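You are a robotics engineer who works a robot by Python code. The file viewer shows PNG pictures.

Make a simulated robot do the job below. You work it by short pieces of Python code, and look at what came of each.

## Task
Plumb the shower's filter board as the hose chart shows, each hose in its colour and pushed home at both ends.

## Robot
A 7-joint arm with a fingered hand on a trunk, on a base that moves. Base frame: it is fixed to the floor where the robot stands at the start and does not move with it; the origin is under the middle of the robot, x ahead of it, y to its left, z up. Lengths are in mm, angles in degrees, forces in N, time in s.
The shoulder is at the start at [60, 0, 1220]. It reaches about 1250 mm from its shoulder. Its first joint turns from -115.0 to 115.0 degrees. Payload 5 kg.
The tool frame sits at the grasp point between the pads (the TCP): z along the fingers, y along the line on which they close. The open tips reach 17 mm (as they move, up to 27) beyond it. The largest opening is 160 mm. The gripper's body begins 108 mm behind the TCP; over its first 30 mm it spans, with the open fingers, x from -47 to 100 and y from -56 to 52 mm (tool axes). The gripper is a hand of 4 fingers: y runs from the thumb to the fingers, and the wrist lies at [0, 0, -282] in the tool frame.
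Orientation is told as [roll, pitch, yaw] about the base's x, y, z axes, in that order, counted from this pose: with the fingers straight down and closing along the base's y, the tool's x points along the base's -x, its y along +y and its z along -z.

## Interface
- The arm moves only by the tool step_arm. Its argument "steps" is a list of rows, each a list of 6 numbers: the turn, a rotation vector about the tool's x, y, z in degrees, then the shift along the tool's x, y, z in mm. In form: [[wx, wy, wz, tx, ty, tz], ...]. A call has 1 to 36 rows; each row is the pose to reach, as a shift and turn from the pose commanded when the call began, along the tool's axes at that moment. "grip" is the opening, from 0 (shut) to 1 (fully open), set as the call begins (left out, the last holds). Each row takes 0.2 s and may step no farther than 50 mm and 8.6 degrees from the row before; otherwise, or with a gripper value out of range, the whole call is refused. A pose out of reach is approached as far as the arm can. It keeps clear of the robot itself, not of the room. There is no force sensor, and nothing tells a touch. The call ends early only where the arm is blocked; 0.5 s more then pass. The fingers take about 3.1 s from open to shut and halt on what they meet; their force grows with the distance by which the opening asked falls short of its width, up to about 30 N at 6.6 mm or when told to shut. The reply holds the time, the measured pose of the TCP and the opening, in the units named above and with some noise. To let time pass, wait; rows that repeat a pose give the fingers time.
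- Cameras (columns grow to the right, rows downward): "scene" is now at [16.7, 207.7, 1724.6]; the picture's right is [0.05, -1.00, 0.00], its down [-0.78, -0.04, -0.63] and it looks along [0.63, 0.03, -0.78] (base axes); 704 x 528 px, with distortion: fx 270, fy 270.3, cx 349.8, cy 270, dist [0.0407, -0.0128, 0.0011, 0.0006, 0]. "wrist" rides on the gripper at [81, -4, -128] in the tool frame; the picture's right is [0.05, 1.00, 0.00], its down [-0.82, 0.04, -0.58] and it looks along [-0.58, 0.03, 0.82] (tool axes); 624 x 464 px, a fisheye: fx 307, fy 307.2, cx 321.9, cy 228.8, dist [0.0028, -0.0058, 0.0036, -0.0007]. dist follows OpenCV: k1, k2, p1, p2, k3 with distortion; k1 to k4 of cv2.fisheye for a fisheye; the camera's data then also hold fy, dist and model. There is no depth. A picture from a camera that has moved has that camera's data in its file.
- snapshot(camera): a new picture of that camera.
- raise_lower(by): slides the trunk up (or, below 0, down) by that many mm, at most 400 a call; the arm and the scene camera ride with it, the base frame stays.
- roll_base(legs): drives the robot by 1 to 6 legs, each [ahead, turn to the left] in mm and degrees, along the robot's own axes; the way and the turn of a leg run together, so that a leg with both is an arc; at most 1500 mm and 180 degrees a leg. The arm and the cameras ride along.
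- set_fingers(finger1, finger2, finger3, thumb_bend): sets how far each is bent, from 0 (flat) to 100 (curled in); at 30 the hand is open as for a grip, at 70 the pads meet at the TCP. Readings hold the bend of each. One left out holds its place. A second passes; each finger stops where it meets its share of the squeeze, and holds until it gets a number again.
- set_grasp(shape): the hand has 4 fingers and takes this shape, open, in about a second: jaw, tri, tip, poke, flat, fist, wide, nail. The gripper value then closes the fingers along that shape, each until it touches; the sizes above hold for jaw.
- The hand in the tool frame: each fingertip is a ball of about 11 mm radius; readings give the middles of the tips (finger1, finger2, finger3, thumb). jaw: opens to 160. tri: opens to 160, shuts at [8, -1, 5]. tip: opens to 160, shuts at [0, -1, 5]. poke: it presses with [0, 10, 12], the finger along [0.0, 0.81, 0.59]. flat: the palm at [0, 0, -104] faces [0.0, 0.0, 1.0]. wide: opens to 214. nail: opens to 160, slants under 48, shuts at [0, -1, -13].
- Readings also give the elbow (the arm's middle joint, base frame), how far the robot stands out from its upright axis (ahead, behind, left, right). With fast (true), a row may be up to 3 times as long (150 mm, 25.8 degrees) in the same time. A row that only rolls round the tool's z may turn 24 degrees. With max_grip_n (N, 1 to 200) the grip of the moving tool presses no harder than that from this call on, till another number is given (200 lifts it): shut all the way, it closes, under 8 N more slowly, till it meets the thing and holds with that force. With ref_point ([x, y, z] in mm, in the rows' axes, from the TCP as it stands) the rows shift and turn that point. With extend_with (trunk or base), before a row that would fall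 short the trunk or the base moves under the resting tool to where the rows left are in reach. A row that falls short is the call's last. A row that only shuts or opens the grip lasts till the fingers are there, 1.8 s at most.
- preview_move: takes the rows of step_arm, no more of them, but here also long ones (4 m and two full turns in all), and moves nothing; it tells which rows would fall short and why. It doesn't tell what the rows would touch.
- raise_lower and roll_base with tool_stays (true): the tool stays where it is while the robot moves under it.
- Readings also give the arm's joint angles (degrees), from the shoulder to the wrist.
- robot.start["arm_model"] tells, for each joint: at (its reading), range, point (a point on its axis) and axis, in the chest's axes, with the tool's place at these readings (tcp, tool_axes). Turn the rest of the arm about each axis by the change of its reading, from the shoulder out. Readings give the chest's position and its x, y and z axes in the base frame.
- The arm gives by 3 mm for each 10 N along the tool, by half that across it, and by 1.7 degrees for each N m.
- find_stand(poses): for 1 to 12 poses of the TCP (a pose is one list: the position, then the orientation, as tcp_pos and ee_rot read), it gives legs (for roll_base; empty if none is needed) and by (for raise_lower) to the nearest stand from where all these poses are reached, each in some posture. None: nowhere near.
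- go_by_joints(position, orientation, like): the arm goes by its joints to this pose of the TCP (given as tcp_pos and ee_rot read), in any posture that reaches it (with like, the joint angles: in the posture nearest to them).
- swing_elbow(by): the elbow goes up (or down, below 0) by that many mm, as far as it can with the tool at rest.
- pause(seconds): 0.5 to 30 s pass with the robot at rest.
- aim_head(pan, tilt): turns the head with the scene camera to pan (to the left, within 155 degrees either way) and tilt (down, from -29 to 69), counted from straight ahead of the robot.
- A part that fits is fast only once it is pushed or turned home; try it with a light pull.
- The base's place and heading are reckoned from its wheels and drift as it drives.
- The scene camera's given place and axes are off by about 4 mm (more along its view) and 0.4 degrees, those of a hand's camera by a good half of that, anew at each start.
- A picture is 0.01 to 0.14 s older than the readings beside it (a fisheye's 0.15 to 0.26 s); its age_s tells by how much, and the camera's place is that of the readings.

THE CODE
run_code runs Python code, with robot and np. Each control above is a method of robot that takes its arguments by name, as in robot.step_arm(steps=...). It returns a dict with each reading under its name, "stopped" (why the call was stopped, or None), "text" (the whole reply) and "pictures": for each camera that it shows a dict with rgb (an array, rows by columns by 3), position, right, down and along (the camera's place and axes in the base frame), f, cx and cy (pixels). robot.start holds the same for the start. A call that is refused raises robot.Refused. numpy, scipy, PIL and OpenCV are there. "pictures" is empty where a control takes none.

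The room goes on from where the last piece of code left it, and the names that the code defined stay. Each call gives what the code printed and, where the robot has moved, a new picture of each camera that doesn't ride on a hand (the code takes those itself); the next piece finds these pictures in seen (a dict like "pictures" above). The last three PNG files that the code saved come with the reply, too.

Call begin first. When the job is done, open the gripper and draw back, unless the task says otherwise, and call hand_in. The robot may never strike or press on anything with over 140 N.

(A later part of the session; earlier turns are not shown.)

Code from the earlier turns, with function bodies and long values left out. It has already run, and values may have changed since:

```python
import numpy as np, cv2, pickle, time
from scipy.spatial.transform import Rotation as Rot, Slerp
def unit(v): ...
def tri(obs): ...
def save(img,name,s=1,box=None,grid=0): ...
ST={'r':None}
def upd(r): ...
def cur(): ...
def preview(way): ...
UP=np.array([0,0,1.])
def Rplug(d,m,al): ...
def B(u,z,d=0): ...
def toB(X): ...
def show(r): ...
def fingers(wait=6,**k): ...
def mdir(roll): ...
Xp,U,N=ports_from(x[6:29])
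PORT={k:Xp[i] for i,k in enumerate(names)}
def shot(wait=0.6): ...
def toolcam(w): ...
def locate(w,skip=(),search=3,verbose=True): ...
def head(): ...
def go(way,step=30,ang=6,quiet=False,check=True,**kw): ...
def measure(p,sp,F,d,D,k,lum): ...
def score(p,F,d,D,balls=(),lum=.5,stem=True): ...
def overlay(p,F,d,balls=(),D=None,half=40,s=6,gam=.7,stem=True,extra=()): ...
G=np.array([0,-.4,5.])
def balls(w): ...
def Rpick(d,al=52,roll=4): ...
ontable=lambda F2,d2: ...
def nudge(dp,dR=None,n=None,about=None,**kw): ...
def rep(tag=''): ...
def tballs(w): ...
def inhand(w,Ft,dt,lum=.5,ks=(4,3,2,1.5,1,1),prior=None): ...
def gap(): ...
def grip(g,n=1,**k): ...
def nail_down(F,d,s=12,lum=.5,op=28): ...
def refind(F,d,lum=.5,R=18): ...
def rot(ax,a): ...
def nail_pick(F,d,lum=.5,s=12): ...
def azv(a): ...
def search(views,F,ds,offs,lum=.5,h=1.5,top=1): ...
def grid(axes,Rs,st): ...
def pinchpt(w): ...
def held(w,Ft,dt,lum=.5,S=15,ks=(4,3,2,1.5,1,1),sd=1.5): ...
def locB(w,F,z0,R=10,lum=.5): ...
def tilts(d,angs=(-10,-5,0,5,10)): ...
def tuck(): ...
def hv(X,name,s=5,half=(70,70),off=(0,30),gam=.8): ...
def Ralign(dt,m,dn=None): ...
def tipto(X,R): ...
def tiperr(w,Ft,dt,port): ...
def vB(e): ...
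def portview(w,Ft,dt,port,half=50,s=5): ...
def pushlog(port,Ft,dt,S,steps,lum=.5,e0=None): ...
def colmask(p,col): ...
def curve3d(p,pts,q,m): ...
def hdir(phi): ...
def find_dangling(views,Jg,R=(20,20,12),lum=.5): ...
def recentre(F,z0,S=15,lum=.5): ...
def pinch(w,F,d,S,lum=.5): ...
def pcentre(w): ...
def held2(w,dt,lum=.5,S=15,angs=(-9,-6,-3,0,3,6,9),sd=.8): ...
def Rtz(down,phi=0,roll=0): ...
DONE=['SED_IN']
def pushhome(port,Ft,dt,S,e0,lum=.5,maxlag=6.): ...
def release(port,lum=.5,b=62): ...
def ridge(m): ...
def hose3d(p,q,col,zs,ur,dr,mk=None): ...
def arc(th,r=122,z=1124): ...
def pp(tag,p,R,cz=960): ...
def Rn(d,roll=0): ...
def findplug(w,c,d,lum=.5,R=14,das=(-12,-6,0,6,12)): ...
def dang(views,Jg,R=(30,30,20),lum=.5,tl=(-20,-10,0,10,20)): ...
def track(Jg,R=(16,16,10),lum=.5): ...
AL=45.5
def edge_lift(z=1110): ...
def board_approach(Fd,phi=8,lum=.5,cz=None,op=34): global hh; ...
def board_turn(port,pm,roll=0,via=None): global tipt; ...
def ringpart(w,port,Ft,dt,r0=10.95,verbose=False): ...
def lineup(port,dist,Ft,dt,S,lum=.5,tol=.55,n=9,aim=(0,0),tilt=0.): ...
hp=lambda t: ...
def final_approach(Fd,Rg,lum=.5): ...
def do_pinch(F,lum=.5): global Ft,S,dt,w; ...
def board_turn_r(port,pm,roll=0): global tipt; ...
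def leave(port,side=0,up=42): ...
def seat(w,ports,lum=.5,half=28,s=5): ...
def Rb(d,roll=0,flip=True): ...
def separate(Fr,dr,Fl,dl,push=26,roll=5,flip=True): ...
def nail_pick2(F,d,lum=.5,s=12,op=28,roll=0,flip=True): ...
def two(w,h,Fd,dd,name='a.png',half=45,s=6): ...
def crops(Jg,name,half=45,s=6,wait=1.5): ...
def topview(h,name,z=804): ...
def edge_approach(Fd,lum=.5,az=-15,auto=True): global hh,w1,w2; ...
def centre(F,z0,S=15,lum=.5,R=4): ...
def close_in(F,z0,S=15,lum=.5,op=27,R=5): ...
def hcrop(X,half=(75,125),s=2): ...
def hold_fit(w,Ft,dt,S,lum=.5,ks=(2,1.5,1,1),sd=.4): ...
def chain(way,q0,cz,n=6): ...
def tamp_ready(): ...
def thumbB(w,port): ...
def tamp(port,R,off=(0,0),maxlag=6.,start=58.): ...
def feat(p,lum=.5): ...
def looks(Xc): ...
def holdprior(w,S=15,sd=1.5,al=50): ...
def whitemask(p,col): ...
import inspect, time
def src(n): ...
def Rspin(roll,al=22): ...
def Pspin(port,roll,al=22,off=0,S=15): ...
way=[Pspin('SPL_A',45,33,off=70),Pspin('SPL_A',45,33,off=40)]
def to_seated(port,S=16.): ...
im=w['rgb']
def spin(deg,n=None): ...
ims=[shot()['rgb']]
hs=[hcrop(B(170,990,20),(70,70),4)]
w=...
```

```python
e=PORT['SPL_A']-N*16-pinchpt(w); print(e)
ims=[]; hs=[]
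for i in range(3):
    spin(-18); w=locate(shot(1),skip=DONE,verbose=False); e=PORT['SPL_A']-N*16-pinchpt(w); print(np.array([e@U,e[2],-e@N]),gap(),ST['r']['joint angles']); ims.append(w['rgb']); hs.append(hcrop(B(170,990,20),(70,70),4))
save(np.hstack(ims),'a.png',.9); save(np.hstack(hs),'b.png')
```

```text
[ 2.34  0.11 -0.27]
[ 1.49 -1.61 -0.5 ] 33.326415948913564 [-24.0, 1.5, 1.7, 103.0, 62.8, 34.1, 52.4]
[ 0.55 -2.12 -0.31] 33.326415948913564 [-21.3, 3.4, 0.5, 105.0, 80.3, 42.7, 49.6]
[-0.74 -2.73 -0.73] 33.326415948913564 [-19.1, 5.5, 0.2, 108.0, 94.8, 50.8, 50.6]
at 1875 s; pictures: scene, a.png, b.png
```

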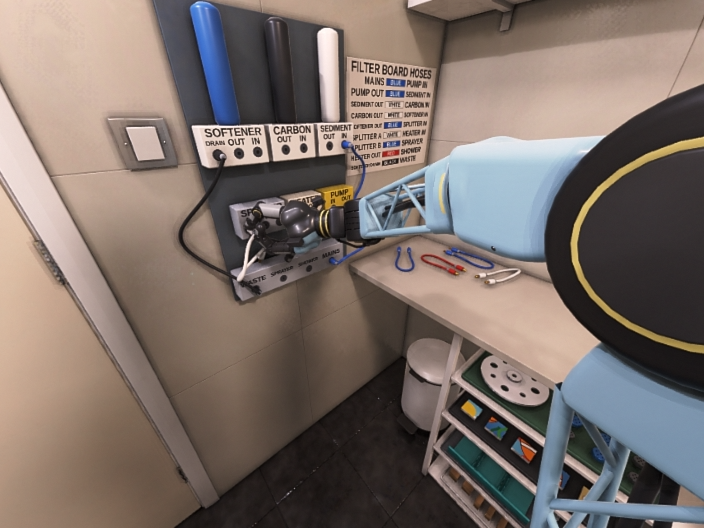

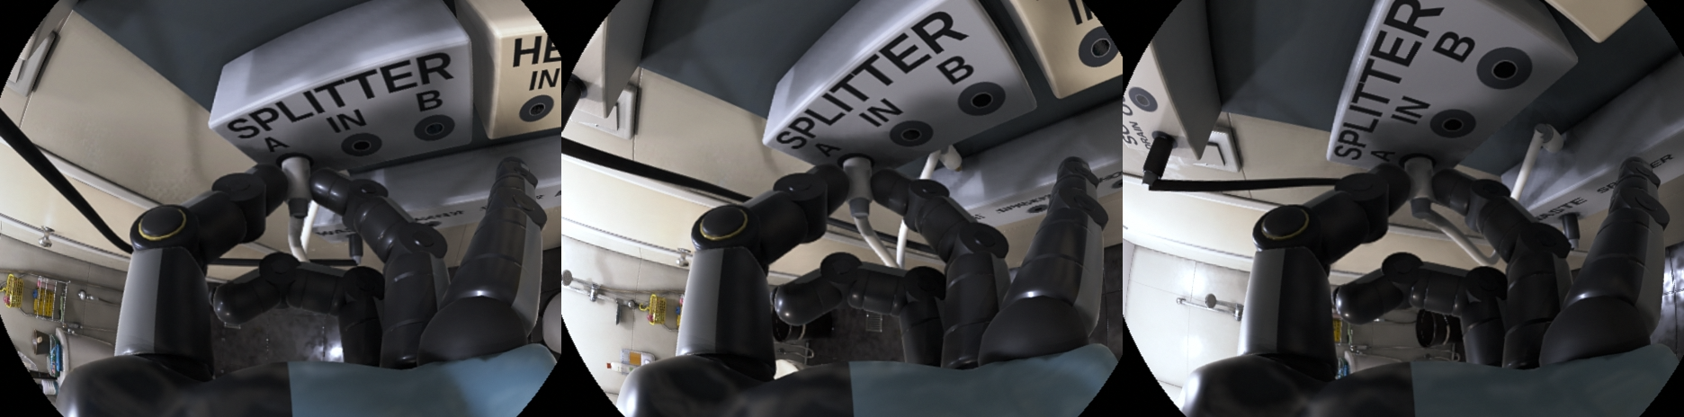

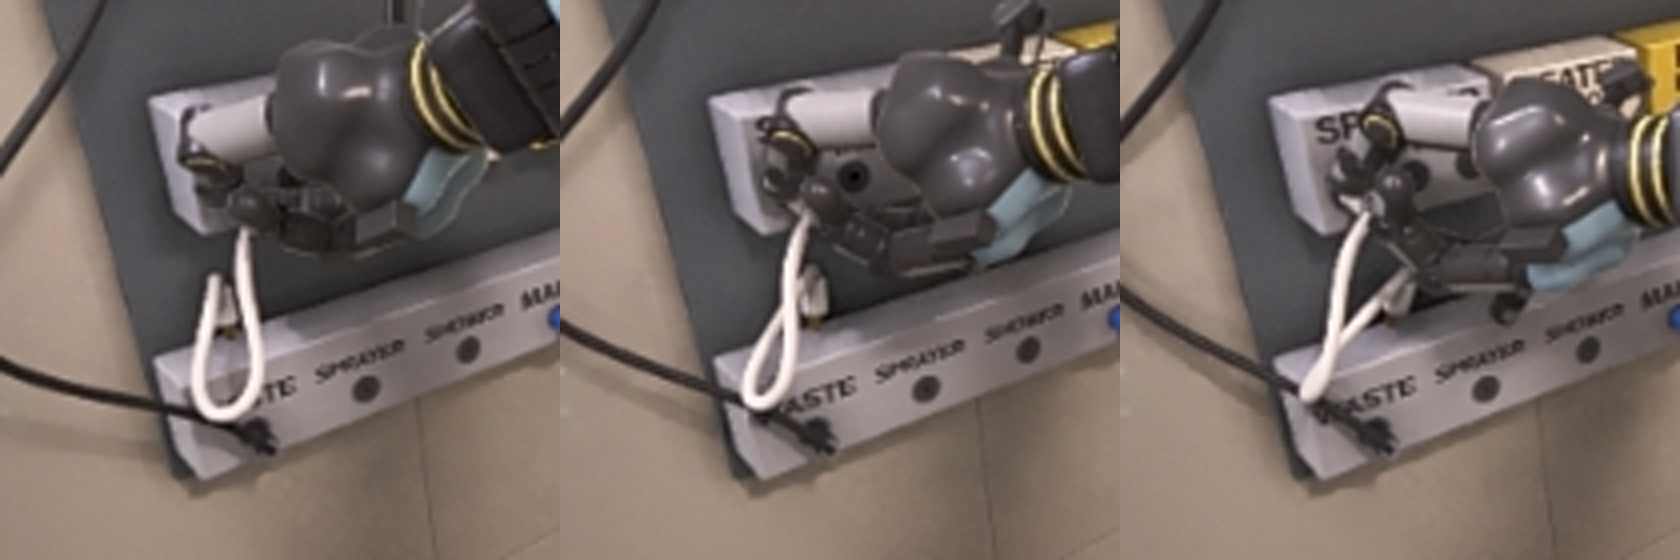

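```python
hs=[]
for i in range(8):
    upd(robot.pause(seconds=.7)); hs.append(hcrop(B(110,1040,20),(70,90),2.5))
save(np.vstack([np.hstack(hs[:4]),np.hstack(hs[4:])]),'b.png')
```

```text
at 1881 s; pictures: scene, b.png
```

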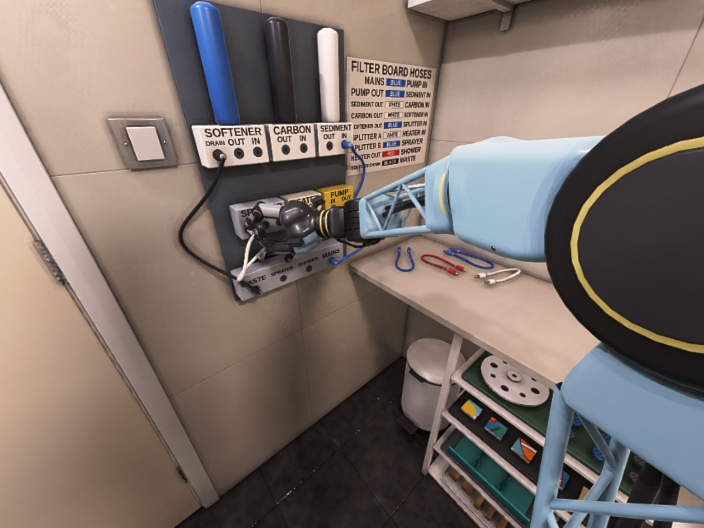

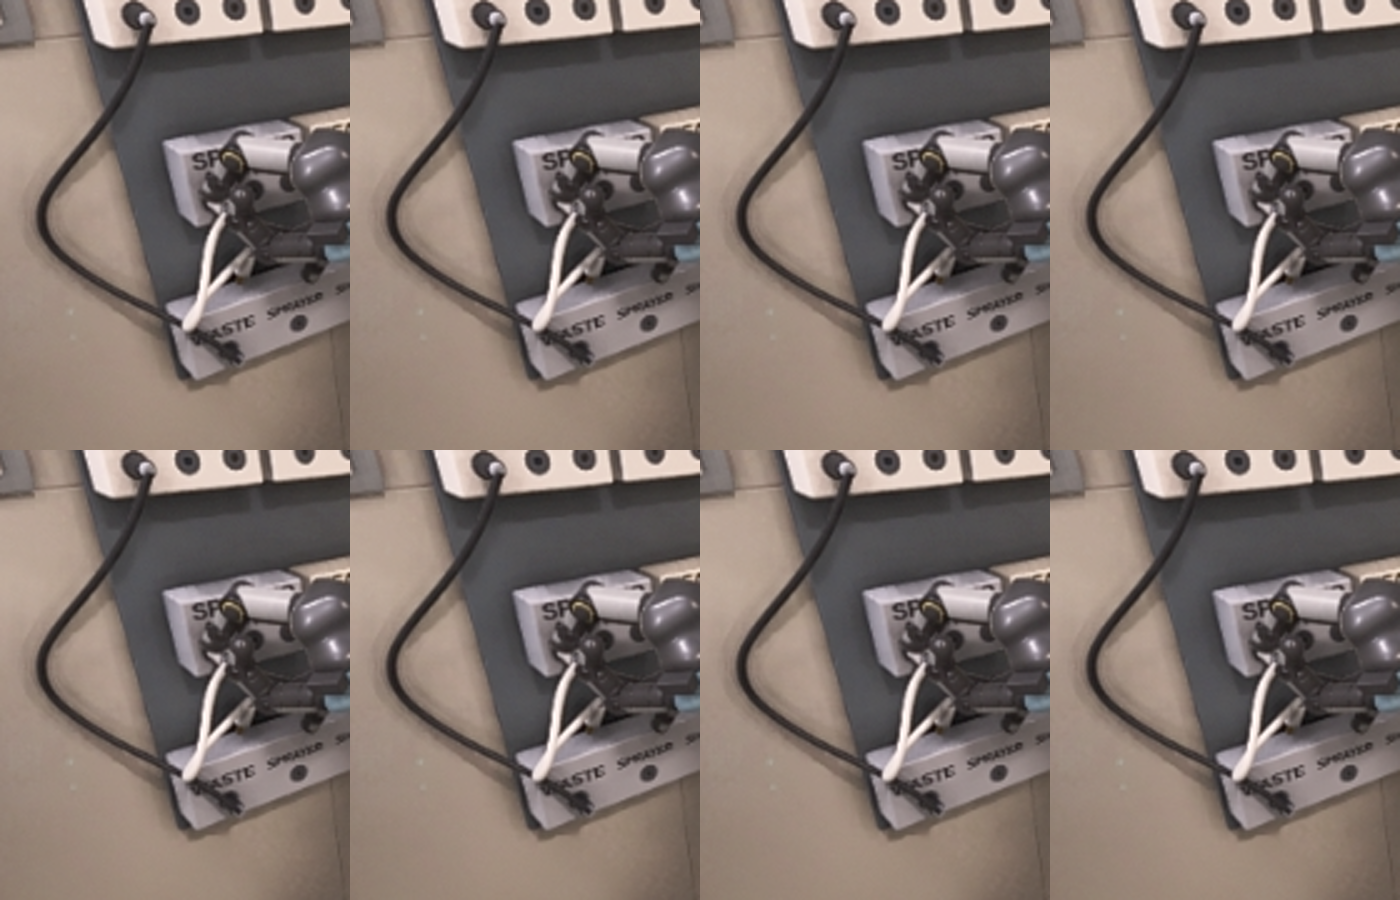

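```python
def hroll(): 
    R=cur()[1]; m=-R[:,2]; return np.degrees(np.arctan2(m@U,m[2]))
print(hroll())
fingers(finger2=61,thumb_bend=61); upd(robot.pause(seconds=1)); hs=[hcrop(B(170,990,20),(70,70),4)]
spin(hroll()-5); hs.append(hcrop(B(170,990,20),(70,70),4))
def regrip(port,S=16.):
    tgt=PORT[port]-N*S
    for i in range(4):
        w=locate(shot(),skip=DONE,verbose=False); e=tgt-pinchpt(w); print('  err',np.array([e@U,e[2],-e@N]),w.get('nports'))
        if np.linalg.norm(e)<.9: break
        nudge(e*(1 if np.linalg.norm(e)>2.5 else .7))
    fingers(finger2=65,thumb_bend=66); fingers(finger2=74,thumb_bend=74); show(ST['r']); return shot()
w=regrip('SPL_A'); hs.append(hcrop(B(170,990,20),(70,70),4))
save(np.hstack(hs),'b.png'); save(w['rgb'],'a.png',1.3)
```

```text
69.18950900033676
  err [-1.18  1.75 -0.21] 2
  err [-0.75  0.34 -0.35] 1
fingers 129.3 [0.0, 66.0, 100.0, 69.0] [[30.0, 126.5, -16.4], [0.1, 18.7, 5.8], [-29.8, -25.6, -52.3], [-0.7, -13.0, 4.3]]
at 1893 s; pictures: scene, b.png, a.png
```

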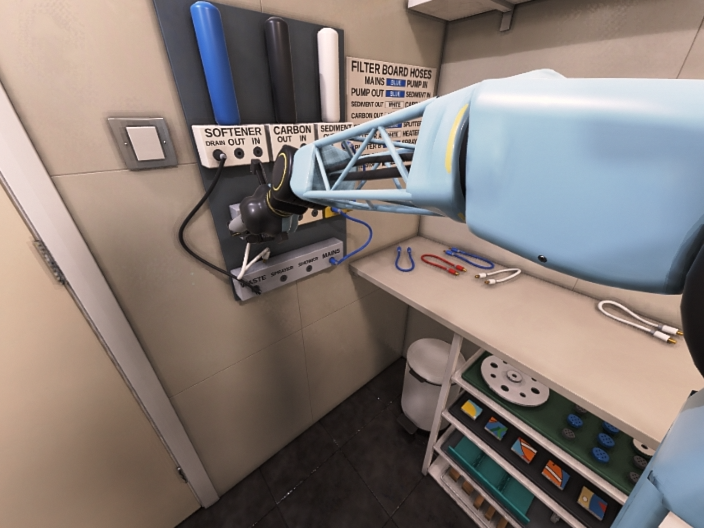

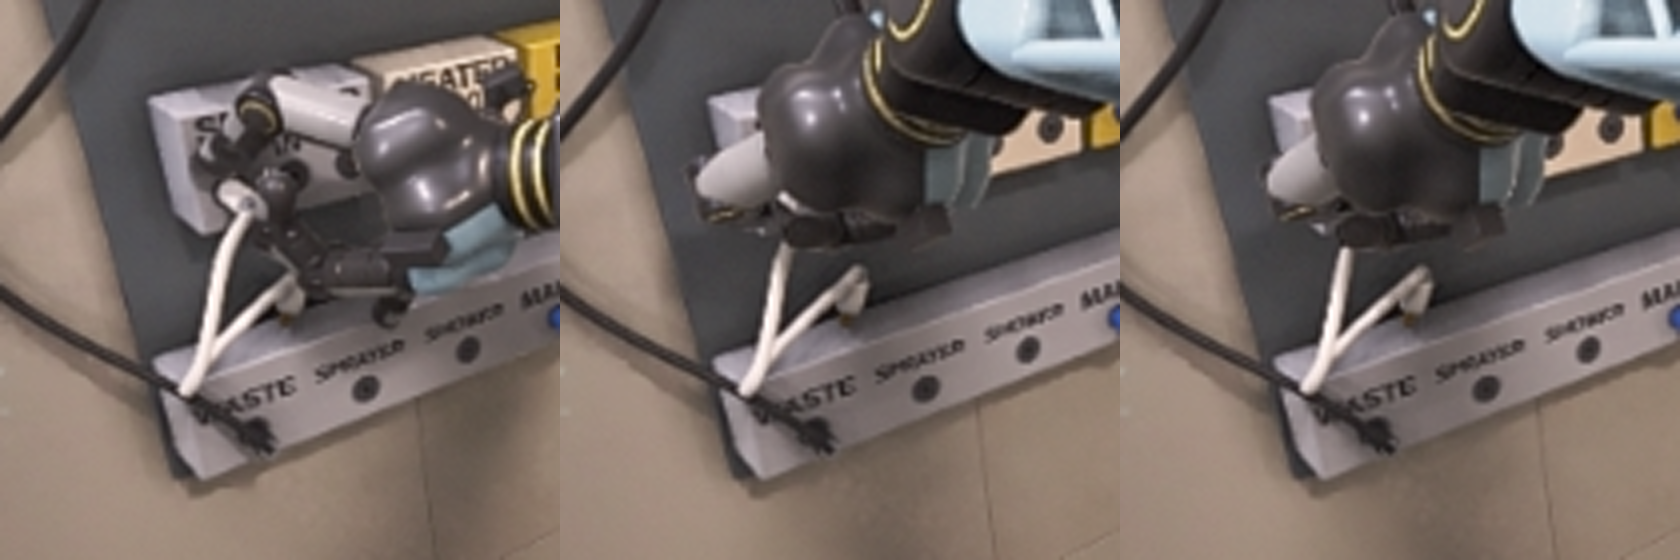

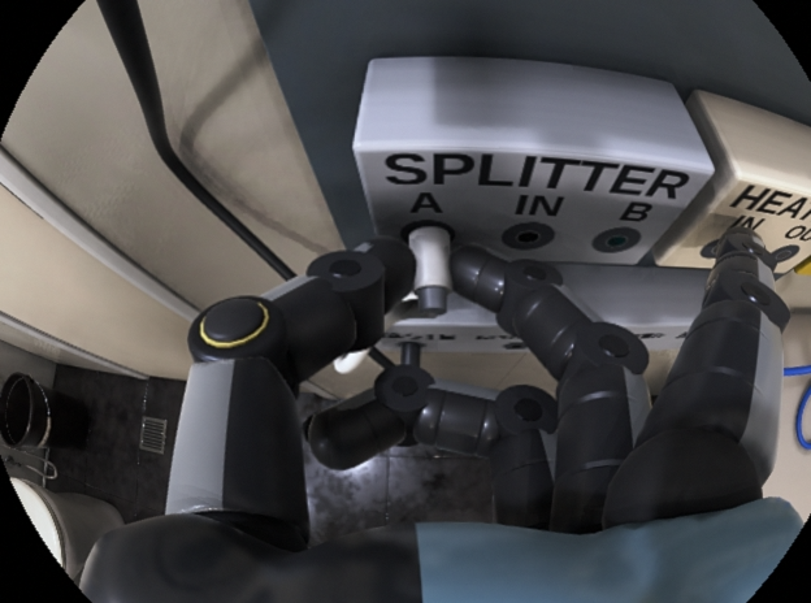

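```python
ims=[]; hs=[]
for i in range(4):
    spin(-16); w=locate(shot(1),skip=DONE,verbose=False); e=PORT['SPL_A']-N*16-pinchpt(w); print(np.array([e@U,e[2],-e@N]),gap(),ST['r']['joint angles']); ims.append(w['rgb']); hs.append(hcrop(B(170,990,20),(60,70),3.5))
save(np.hstack(ims),'a.png',.7); save(np.hstack(hs),'b.png')
```

```text
[ 2.46 -0.85  0.2 ] 31.745550869373805 [-25.1, 0.4, 3.9, 102.6, 49.2, 28.5, 55.9]
[ 2.29 -1.84  0.2 ] 31.745550869373805 [-22.6, 1.8, 2.3, 103.6, 67.7, 35.5, 50.8]
[ 1.56 -3.08  0.06] 33.49402931867111 [-20.3, 3.5, 1.4, 105.5, 82.7, 43.3, 49.1]
[-0.07 -4.13 -0.14] 33.49402931867111 [-18.4, 5.4, 1.1, 108.0, 95.1, 50.5, 50.5]
at 1903 s; pictures: scene, a.png, b.png
```

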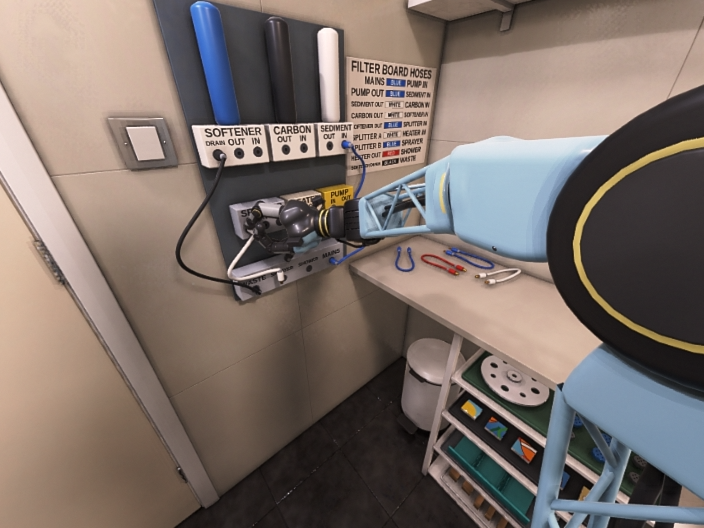

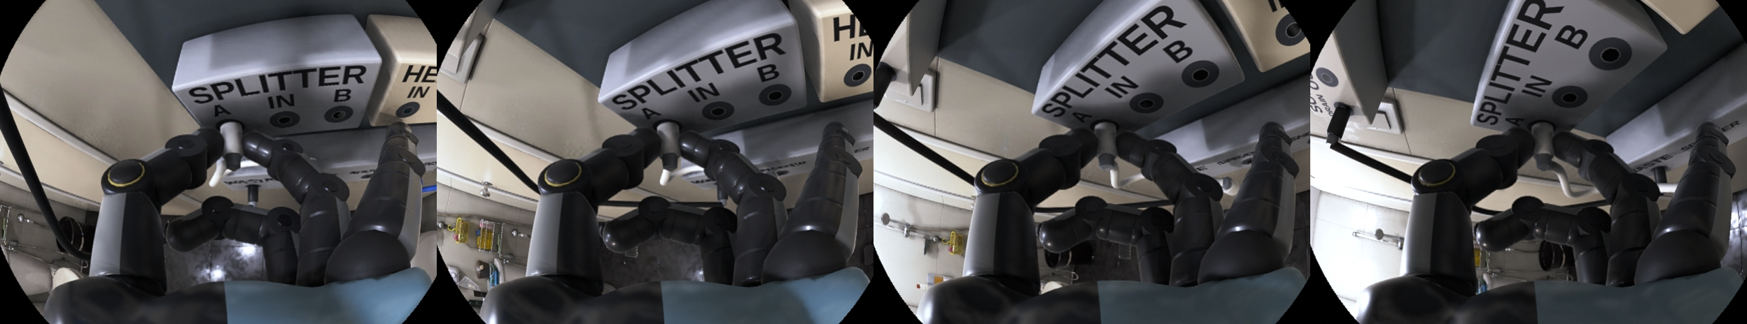

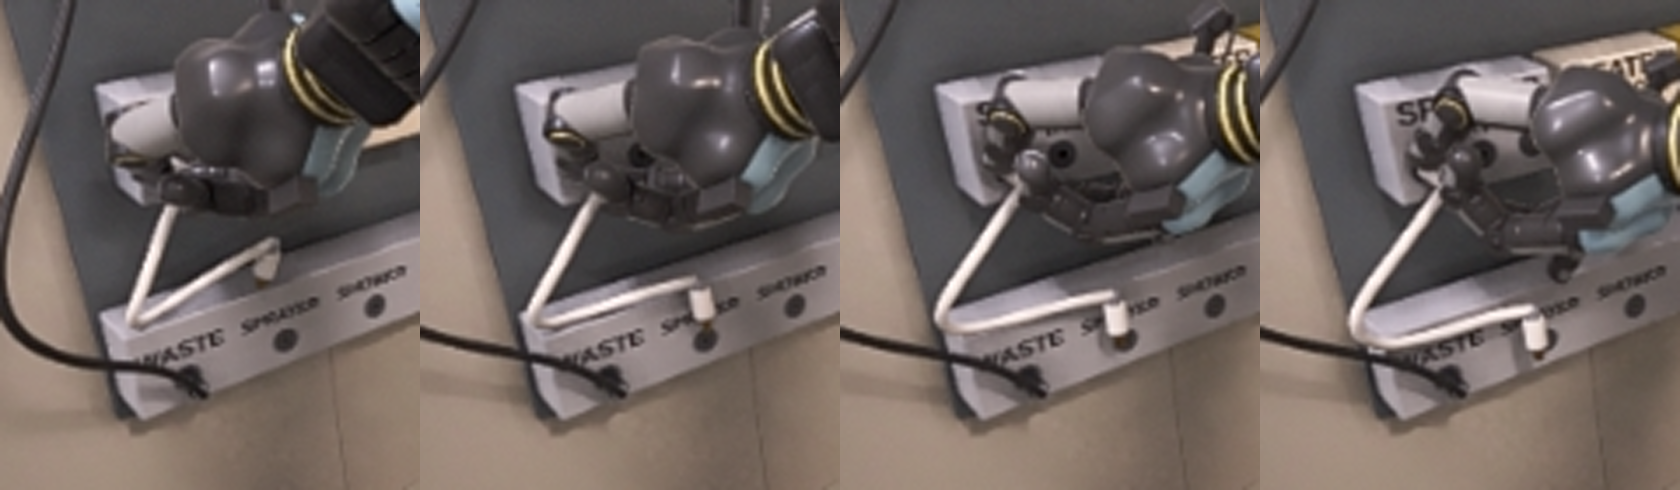

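```python
nudge(np.array([0,0,-2.5])); fingers(finger2=60,thumb_bend=60)
w=locate(shot(),skip=DONE,verbose=False); im=overlay(w,PORT['SPL_A'],N,balls(w),half=40,s=6,stem=False,gam=.6)
R=cur()[1]; nudge(-R[:,2]*30+UP*8,n=4); nudge(-R[:,2]*40,n=3)
go([(B(235,1040,130),Rtz(35,14,179))],step=15,ang=6)
w=locate(shot(1.5),skip=DONE); h=head()
save(w['rgb'],'a.png',1.4); save(im,'c.png'); hv(B(170,990,20),'b.png',s=6,half=(70,70),off=(0,0))
```

```text
t 1911.1 pos [ 272.6  450.5 1040.2] rot [  1.6  55.1 -78.5] open 148.5 q [-15.   -7.3   0.9 109.7  50.6  41.5  22.2] elbow [  87.4 -178.  1258.1] chestz 757.1 stop None
ports 4 corr [-0.63 -0.12 -0.61 -0.02  0.    0.03] res 0.011
at 1913 s; pictures: scene, a.png, c.png, b.png
```

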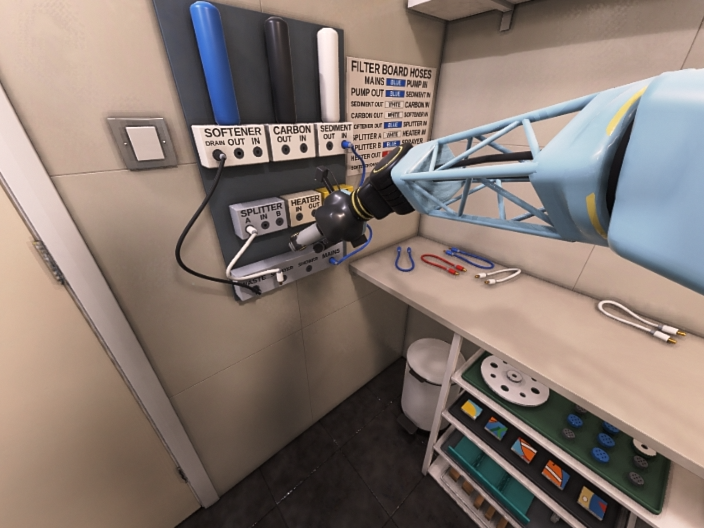

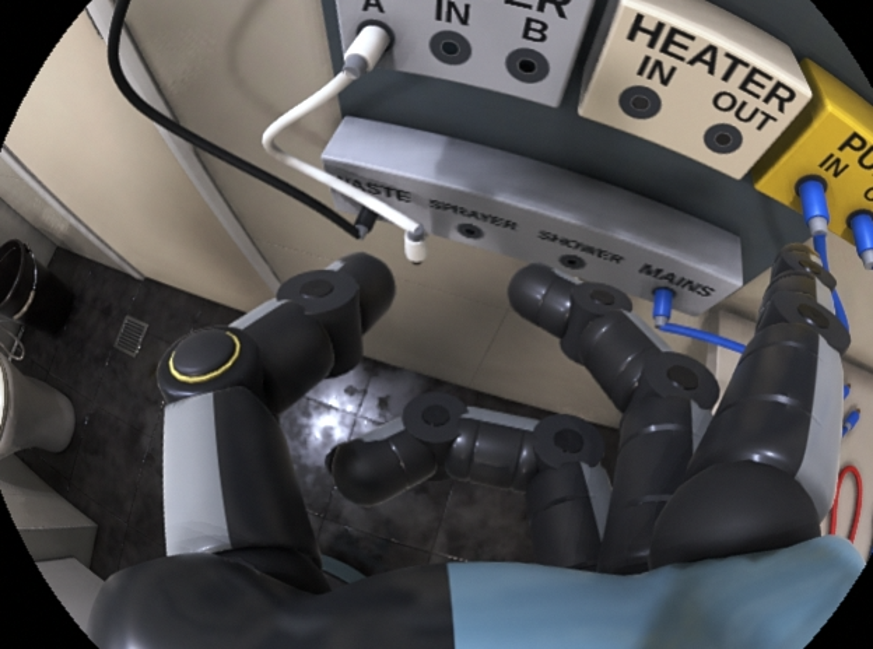

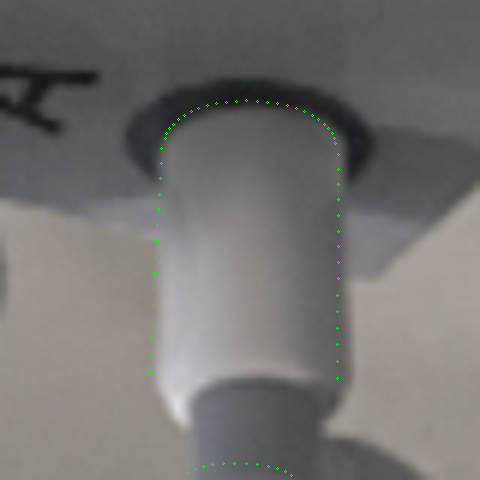

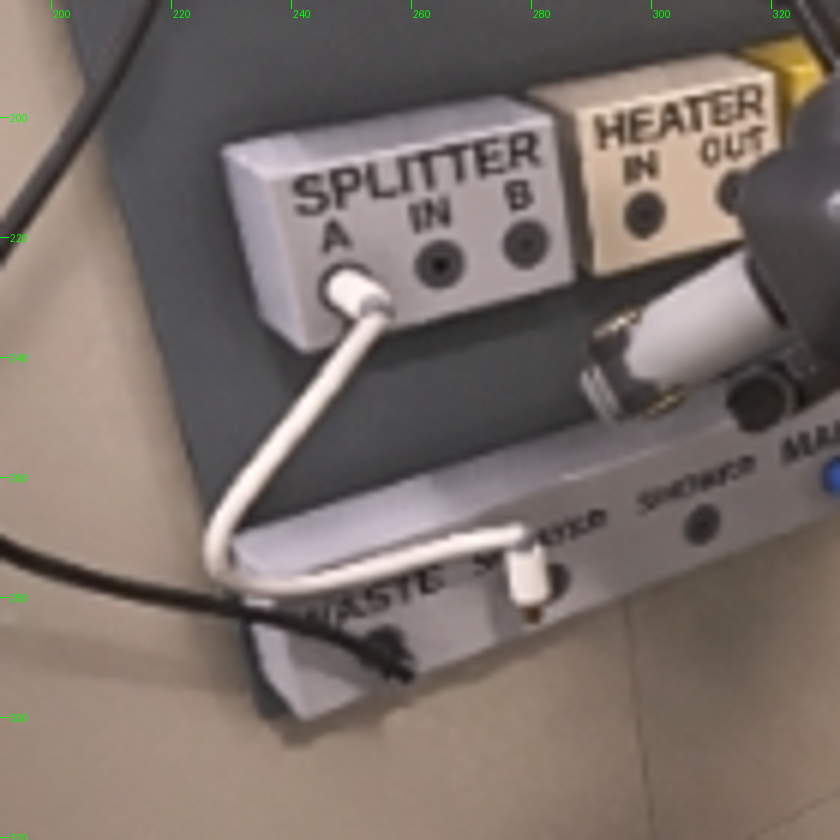

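```python
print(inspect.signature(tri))
try:
    J=tri([(w,(296.4,165.7)),(h,(279.0,270.0))]); print(J)
except Exception as ex: print(ex)
J=J[0] if isinstance(J,tuple) else J
print(toB(J))
Fd,dd=dang([w,h],J,R=(8,8,8),lum=1.2)
save(np.hstack([overlay(w,Fd,dd,balls(w),half=30,s=8),overlay(h,Fd,dd,(),half=30,s=8)]),'a.png')
```

```text
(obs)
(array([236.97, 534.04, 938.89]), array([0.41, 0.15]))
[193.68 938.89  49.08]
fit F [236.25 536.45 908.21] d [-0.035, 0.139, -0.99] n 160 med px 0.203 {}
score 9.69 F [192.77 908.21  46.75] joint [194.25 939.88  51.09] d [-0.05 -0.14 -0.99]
at 1913 s; pictures: a.png
```

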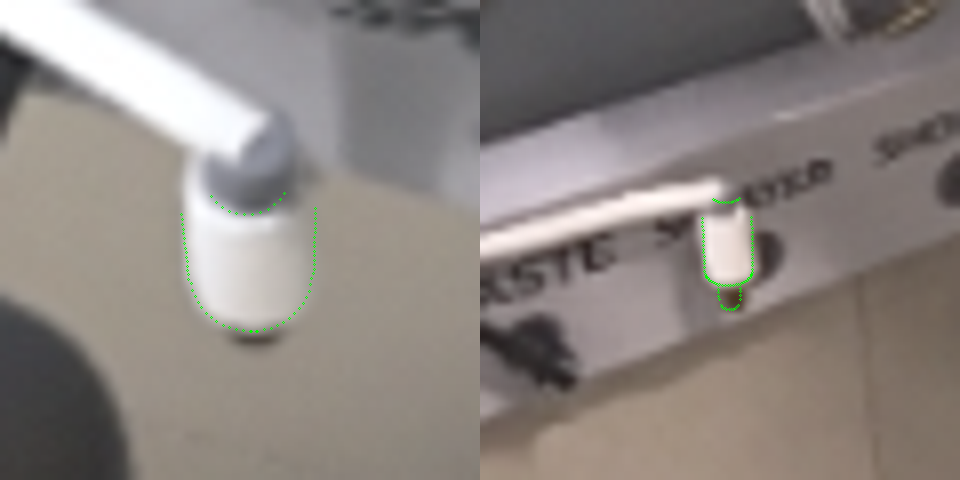

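```python
hose3d(w,h,'white',[1020,1000,980,960,950,945,940,935],(40,200),(-50,90),mk=whitemask)
Fd=B(193.5,907.5,49); hh=hdir(18); Rg=Rplug(-UP,-hh,AL); P=Fd+UP*15-Rg@G
dt0=np.array([-np.sin(np.radians(AL)),0,np.cos(np.radians(AL))])
Ri=Ralign(dt0,mdir(0)); pe=PORT['HEAT_IN']-N*(45+14+15)-Ri@G
q=ST['r']['joint angles']
for cz in (757,820):
  for dn,ph in ((35,10),(18,0)):
    pm=B(250,1010,120); print(cz,dn,ph)
    chain([cur(),(P-hh*40,Rg),(P,Rg),(pm,Rtz(dn,ph,179)),(pm,Rtz(dn,ph,90)),((pm+pe)/2-N*12,Rtz(40,0,40)),(pe,Ri),(pe+N*55,Ri)],q,cz)
```

```text
1020 [(7.0, 122, 38), (6.9, 130, 21), (6.9, 127, 29)]
1000 [(7.3, 109, 16), (6.9, 101, 31), (6.9, 99, 36)]
980 [(6.3, 82, 26), (4.8, 96, 3), (4.8, 93, 8)]
960 [(7.1, 155, 45), (7.1, 148, 43), (3.9, 93, 28)]
950 [(7.0, 103, 26), (5.2, 153, 55), (2.1, 157, 40)]
945 [(7.2, 103, 23), (5.9, 177, 45), (5.2, 168, 42)]
940 [(7.5, 183, 43), (7.4, 159, 36), (7.4, 99, 19)]
935 [(7.2, 193, 60), (6.5, 105, -1), (6.4, 135, 26)]
757 35 10
   [-15.  -7.   1. 110.  51.  42.  22.] 0.0
   [-18.   1.   4. 111.  44.  37.  25.] 0.1 maxstep 2
   [-19.   5.   5. 107.  42.  36.  29.] 0.2 maxstep 2
   [-16.  -6.   1. 112.  52.  36.  22.] 0.1 maxstep 2
   [-22.  -6.  -5. 112.  50.  35. -66.] 0.4 maxstep 7
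   [-23.  -6.  -3. 107.  28.  34. -88.] 0.1 maxstep 4
   [ -23.    1.   -4.   95.   21.   44. -121.] 0.2 maxstep 6
   [ -24.    7.   -3.   88.   20.   44. -118.] 0.1 maxstep 2
757 18 0
   [-15.  -7.   1. 110.  51.  42.  22.] 0.0
   [-18.   1.   4. 111.  44.  37.  25.] 0.1 maxstep 2
   [-19.   5.   5. 107.  42.  36.  29.] 0.2 maxstep 2
   [-17. -10.   2. 125. 104.  21. -23.] 2.7 maxstep 17
   [ -10.  -10.    8.  125.  106.   22. -113.] 0.6 maxstep 9
   [ -2.  -6.  16. 107.  32.  35. -91.] 0.4 maxstep 13
   [  -3.    1.   16.   95.   21.   44. -121.] 0.1 maxstep 5
   [  -6.    7.   17.   88.   16.   44. -115.] 0.2 maxstep 2
820 35 10
   [-16.  -6.   0. 116.  58.  37.  12.] 0.9
   [-19.   4.   3. 116.  53.  32.  15.] 0.1 maxstep 2
   [-21.   7.   4. 112.  50.  31.  19.] 0.2 maxstep 2
   [-17.  -4.  -0. 119.  62.  31.  10.] 0.2 maxstep 3
   [-20.  -4.  -4. 119.  61.  31. -78.] 0.4 maxstep 7
   [-21.  -4.  -1. 113.  36.  28. -96.] 0.1 maxstep 4
   [ -21.    1.   -2.  102.   25.   37. -126.] 0.2 maxstep 5
   [ -22.    7.   -1.   95.   23.   37. -122.] 0.1 maxstep 2
820 18 0
   [-16.  -6.   0. 116.  58.  37.  12.] 0.9
   [-19.   4.   3. 116.  53.  32.  15.] 0.1 maxstep 2
   [-21.   7.   4. 112.  50.  31.  19.] 0.2 maxstep 2
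   [-15.  -7.   4. 131. 124.  25. -44.] 2.1 maxstep 17
   [  -7.   -7.   12.  131.  124.   26. -133.] 0.5 maxstep 8
   [ -2.  -5.  17. 113.  39.  28. -99.] 0.8 maxstep 13
   [  -2.    1.   17.  102.   24.   37. -125.] 0.1 maxstep 4
   [  -5.    7.   18.   95.   18.   36. -119.] 0.2 maxstep 2
at 1913 s; pictures: none, as the robot has not moved
```

```python
upd(robot.set_grasp(shape='tip')); grip(32/160,3,max_grip_n=200)
F=final_approach(Fd,Rg,lum=1.2); print(toB(F)); save(shot()['rgb'],'b.png',1.3)
```

```text
t 1918.7 pos [247.  493.6 927.1] rot [ -0.2  45.5 -77. ] open 31.4 q [-16.7   1.2   5.2 110.8  44.3  37.4  25. ] elbow [ 123.1 -111.5 1255.3] chestz 757.1 stop None
fit F [236.7 536.2 908.3] d [-0.007, 0.005, -1.0] n 146 med px 0.167 {}
score 7.82 F [193.23 908.3   46.96]
[193.23 908.3   46.96]
at 1920 s; pictures: scene, c.png, b.png
```

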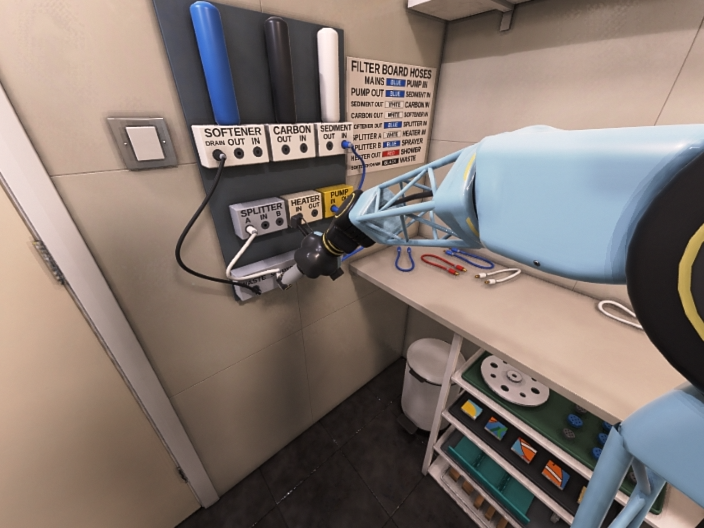

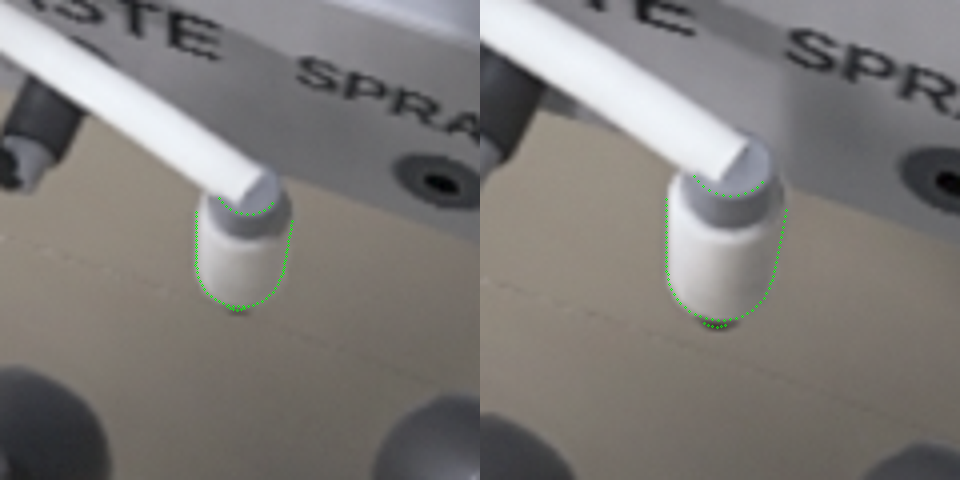

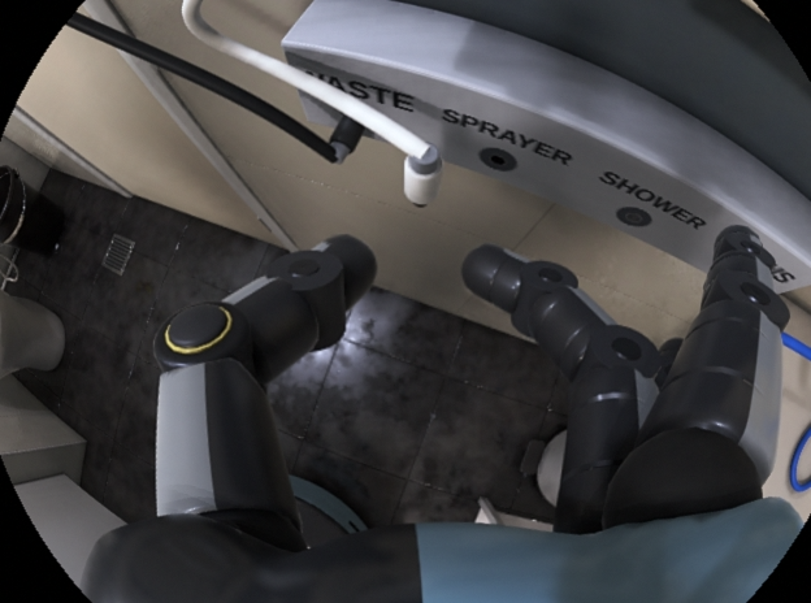

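```python
w,F,d=close_in(F,F[2],lum=1.2); S=float(pinchpt(w)[2]-F[2]); print(S,toB(F))
save(w['rgb'],'a.png',1.3); save(overlay(w,F,d,balls(w),half=45,s=6),'b.png')
```

```text
fit F [237.78 537.16 908.54] d [-0.003, -0.005, -1.0] n 68 med px 0.061 {}
fit F [237.47 536.97 909.72] d [0.007, -0.008, -1.0] n 68 med px 0.124 {}
  err [-0.9   0.14  1.3 ]
fit F [238.03 536.23 910.51] d [-0.002, -0.007, -1.0] n 68 med px 0.105 {}
  err [0.05 0.29 0.58]
14.424394407367117 [194.56 910.51  46.82]
at 1928 s; pictures: scene, a.png, b.png
```

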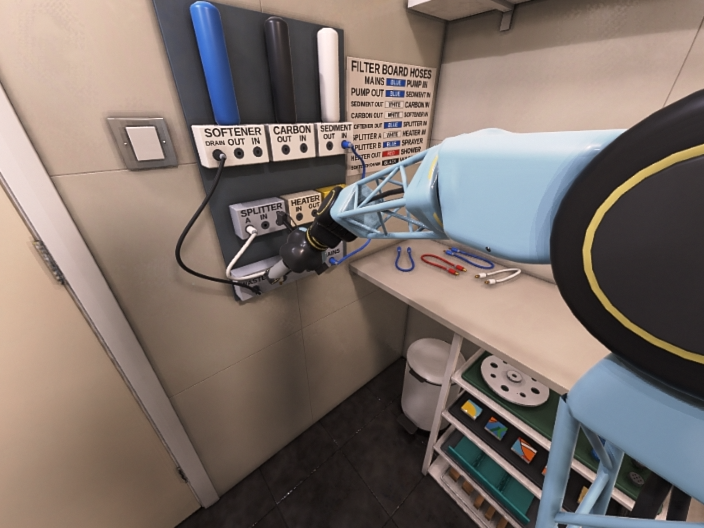

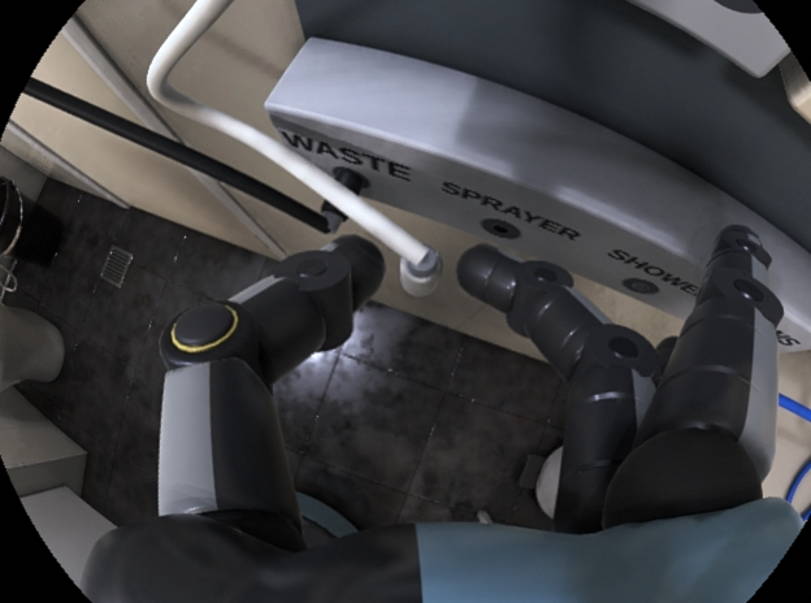

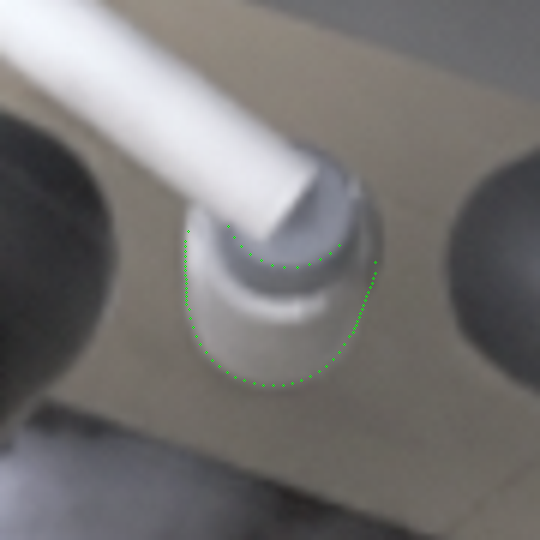

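```python
S=15.3
w,Ft,dt=pinch(w,F,-UP,S,1.2)
save(overlay(toolcam(w),Ft,dt,tballs(w),half=40,s=6),'b.png')
```

```text
tip 10.6 [27.0, 68.0, 19.0, 67.0] [[30.0, 95.5, 4.4], [0.2, 14.2, 5.6], [-30.6, 102.4, 2.6], [-0.1, -15.9, 3.0]]
   scores [np.float32(5.45), np.float32(5.51), np.float32(5.46), np.float32(4.74)]
fit F [-10.72  -0.02  15.13] d [-0.664, -0.011, 0.747] n 30 med px 0.125 {}
   alpha 41.6 yaw -0.6 s -15.2 off [-0.7  -0.26 -0.62] gap 30.2 tip [-20.02  -0.17  25.59]
at 1933 s; pictures: scene, b.png
```

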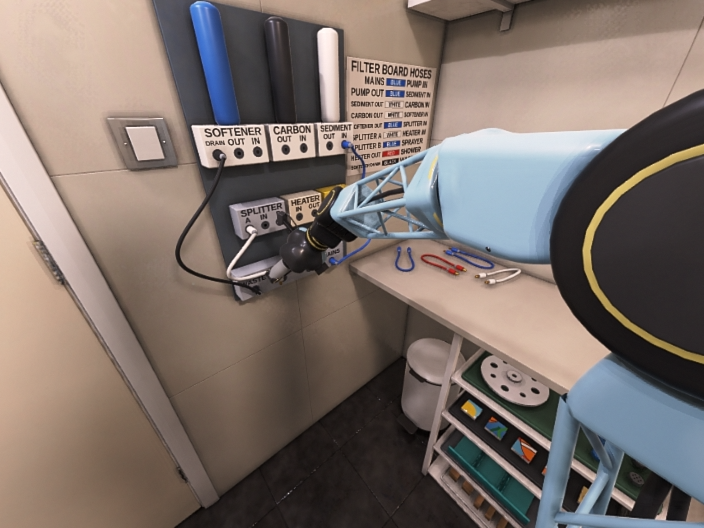

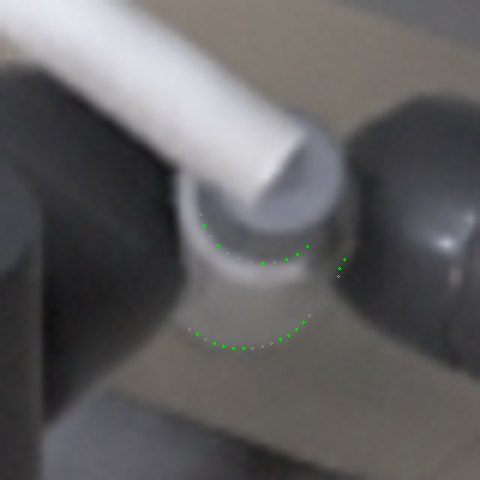

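```python
def heldW(w,al=46,yaw=-1.5,S=15,lum=2.5,ks=(1,1)):
    a=np.radians(al); d0=unit([-np.sin(a),np.sin(np.radians(yaw)),np.cos(a)])
    return held(w,pcentre(w)+S*d0,d0,lum,S,ks=ks,sd=.8)
ims=[]
for al in (45,48):
    F_,d_=heldW(w,al,S=S); ims.append(overlay(toolcam(w),F_,d_,tballs(w),half=40,s=6))
save(np.hstack(ims),'b.png')
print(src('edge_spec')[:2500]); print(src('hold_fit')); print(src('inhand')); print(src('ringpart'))
```

```text
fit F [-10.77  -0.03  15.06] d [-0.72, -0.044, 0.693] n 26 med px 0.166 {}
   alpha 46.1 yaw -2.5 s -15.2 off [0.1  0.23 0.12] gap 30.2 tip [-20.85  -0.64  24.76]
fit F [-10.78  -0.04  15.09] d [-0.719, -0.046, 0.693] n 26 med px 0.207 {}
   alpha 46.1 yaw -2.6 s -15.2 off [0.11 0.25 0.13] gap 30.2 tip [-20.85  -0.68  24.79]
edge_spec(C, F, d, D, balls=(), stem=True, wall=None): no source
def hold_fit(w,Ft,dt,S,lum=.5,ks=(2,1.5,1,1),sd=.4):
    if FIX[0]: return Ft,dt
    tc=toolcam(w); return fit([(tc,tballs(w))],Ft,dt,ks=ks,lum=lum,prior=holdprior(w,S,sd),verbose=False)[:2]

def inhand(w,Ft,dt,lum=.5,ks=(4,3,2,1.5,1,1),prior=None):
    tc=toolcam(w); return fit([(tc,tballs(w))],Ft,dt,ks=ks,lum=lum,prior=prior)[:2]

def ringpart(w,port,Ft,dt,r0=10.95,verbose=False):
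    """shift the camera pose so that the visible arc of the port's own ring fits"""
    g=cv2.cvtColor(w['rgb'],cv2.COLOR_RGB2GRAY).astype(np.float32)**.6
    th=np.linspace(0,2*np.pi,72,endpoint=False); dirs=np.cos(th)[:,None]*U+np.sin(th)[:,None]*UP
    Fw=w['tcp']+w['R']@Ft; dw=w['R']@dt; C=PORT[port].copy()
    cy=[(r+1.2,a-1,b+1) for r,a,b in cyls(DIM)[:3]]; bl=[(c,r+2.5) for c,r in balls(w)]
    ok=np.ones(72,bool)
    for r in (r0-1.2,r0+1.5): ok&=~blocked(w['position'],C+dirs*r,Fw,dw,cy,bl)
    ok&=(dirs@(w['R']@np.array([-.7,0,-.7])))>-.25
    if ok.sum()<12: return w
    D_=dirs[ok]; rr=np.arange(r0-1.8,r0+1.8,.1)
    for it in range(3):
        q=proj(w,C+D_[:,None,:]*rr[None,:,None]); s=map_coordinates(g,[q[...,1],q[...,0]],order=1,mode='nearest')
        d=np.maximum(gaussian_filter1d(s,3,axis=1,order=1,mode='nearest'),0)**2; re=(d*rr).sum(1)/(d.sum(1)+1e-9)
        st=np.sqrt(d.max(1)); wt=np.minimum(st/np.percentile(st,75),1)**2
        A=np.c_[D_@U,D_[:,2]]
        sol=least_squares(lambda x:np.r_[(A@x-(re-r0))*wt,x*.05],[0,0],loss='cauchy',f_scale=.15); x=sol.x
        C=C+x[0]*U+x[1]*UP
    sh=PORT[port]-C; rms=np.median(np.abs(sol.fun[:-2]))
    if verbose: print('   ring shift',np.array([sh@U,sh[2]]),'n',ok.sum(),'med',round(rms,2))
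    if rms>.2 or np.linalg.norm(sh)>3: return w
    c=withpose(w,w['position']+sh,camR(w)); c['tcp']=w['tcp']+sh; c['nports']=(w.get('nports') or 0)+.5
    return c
at 1933 s; pictures: b.png
```

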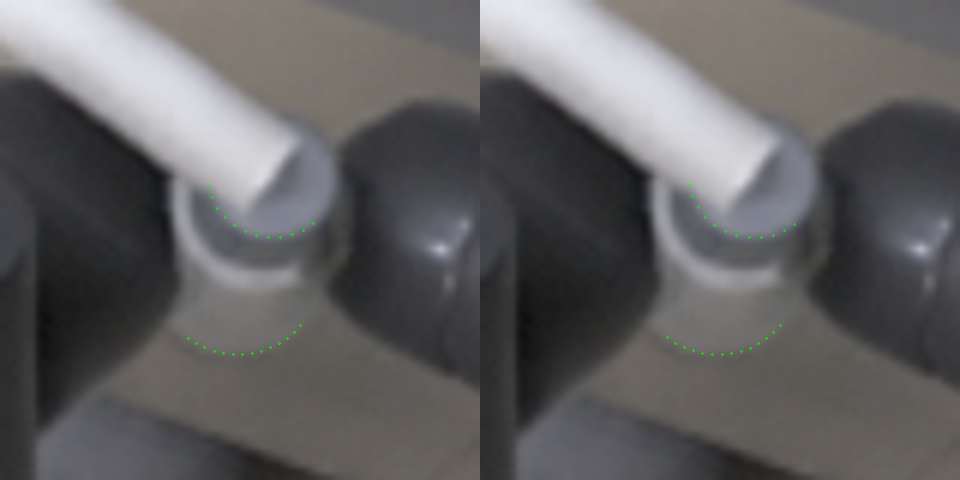

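```python
Ft,dt=F_,d_
nudge(-N*35+UP*15+U*10,n=4); fingers(finger1=0); tuck()
assert gap()>27
Ri=Ralign(dt,mdir(0)); tipt=Ft+14*dt; pe=tipto(PORT['HEAT_IN']-N*45,Ri); pm=B(250,1010,115)
way=[(pm,Rtz(35,10,179)),(pm,Rtz(35,10,90)),((pm+pe)/2-N*12,Rtz(40,0,40)),(pe,Ri)]
print(preview(way)[:100])
go(way[:1],step=12,ang=7,quiet=True); ims=[shot()['rgb']]; hs=[hcrop(B(230,1000,60),(70,70),3.5)]
go(way[1:2],step=12,ang=7,quiet=True); ims.append(shot()['rgb']); hs.append(hcrop(B(230,1000,60),(70,70),3.5)); print(gap())
save(np.hstack(ims),'a.png',1.1); save(np.hstack(hs),'b.png')
```

```text
fingers 130.8 [0.0, 68.0, 100.0, 67.0] [[29.7, 124.7, -14.9], [0.2, 14.2, 5.6], [-30.3, -26.2, -52.0], [-0.1, -15.9, 3.0]]
every row is in reach
fingertips at the last pose, as now bent (base frame): [[212.0, 470.0, 1038.0]
30.213573108786722
at 1950 s; pictures: scene, a.png, b.png
```

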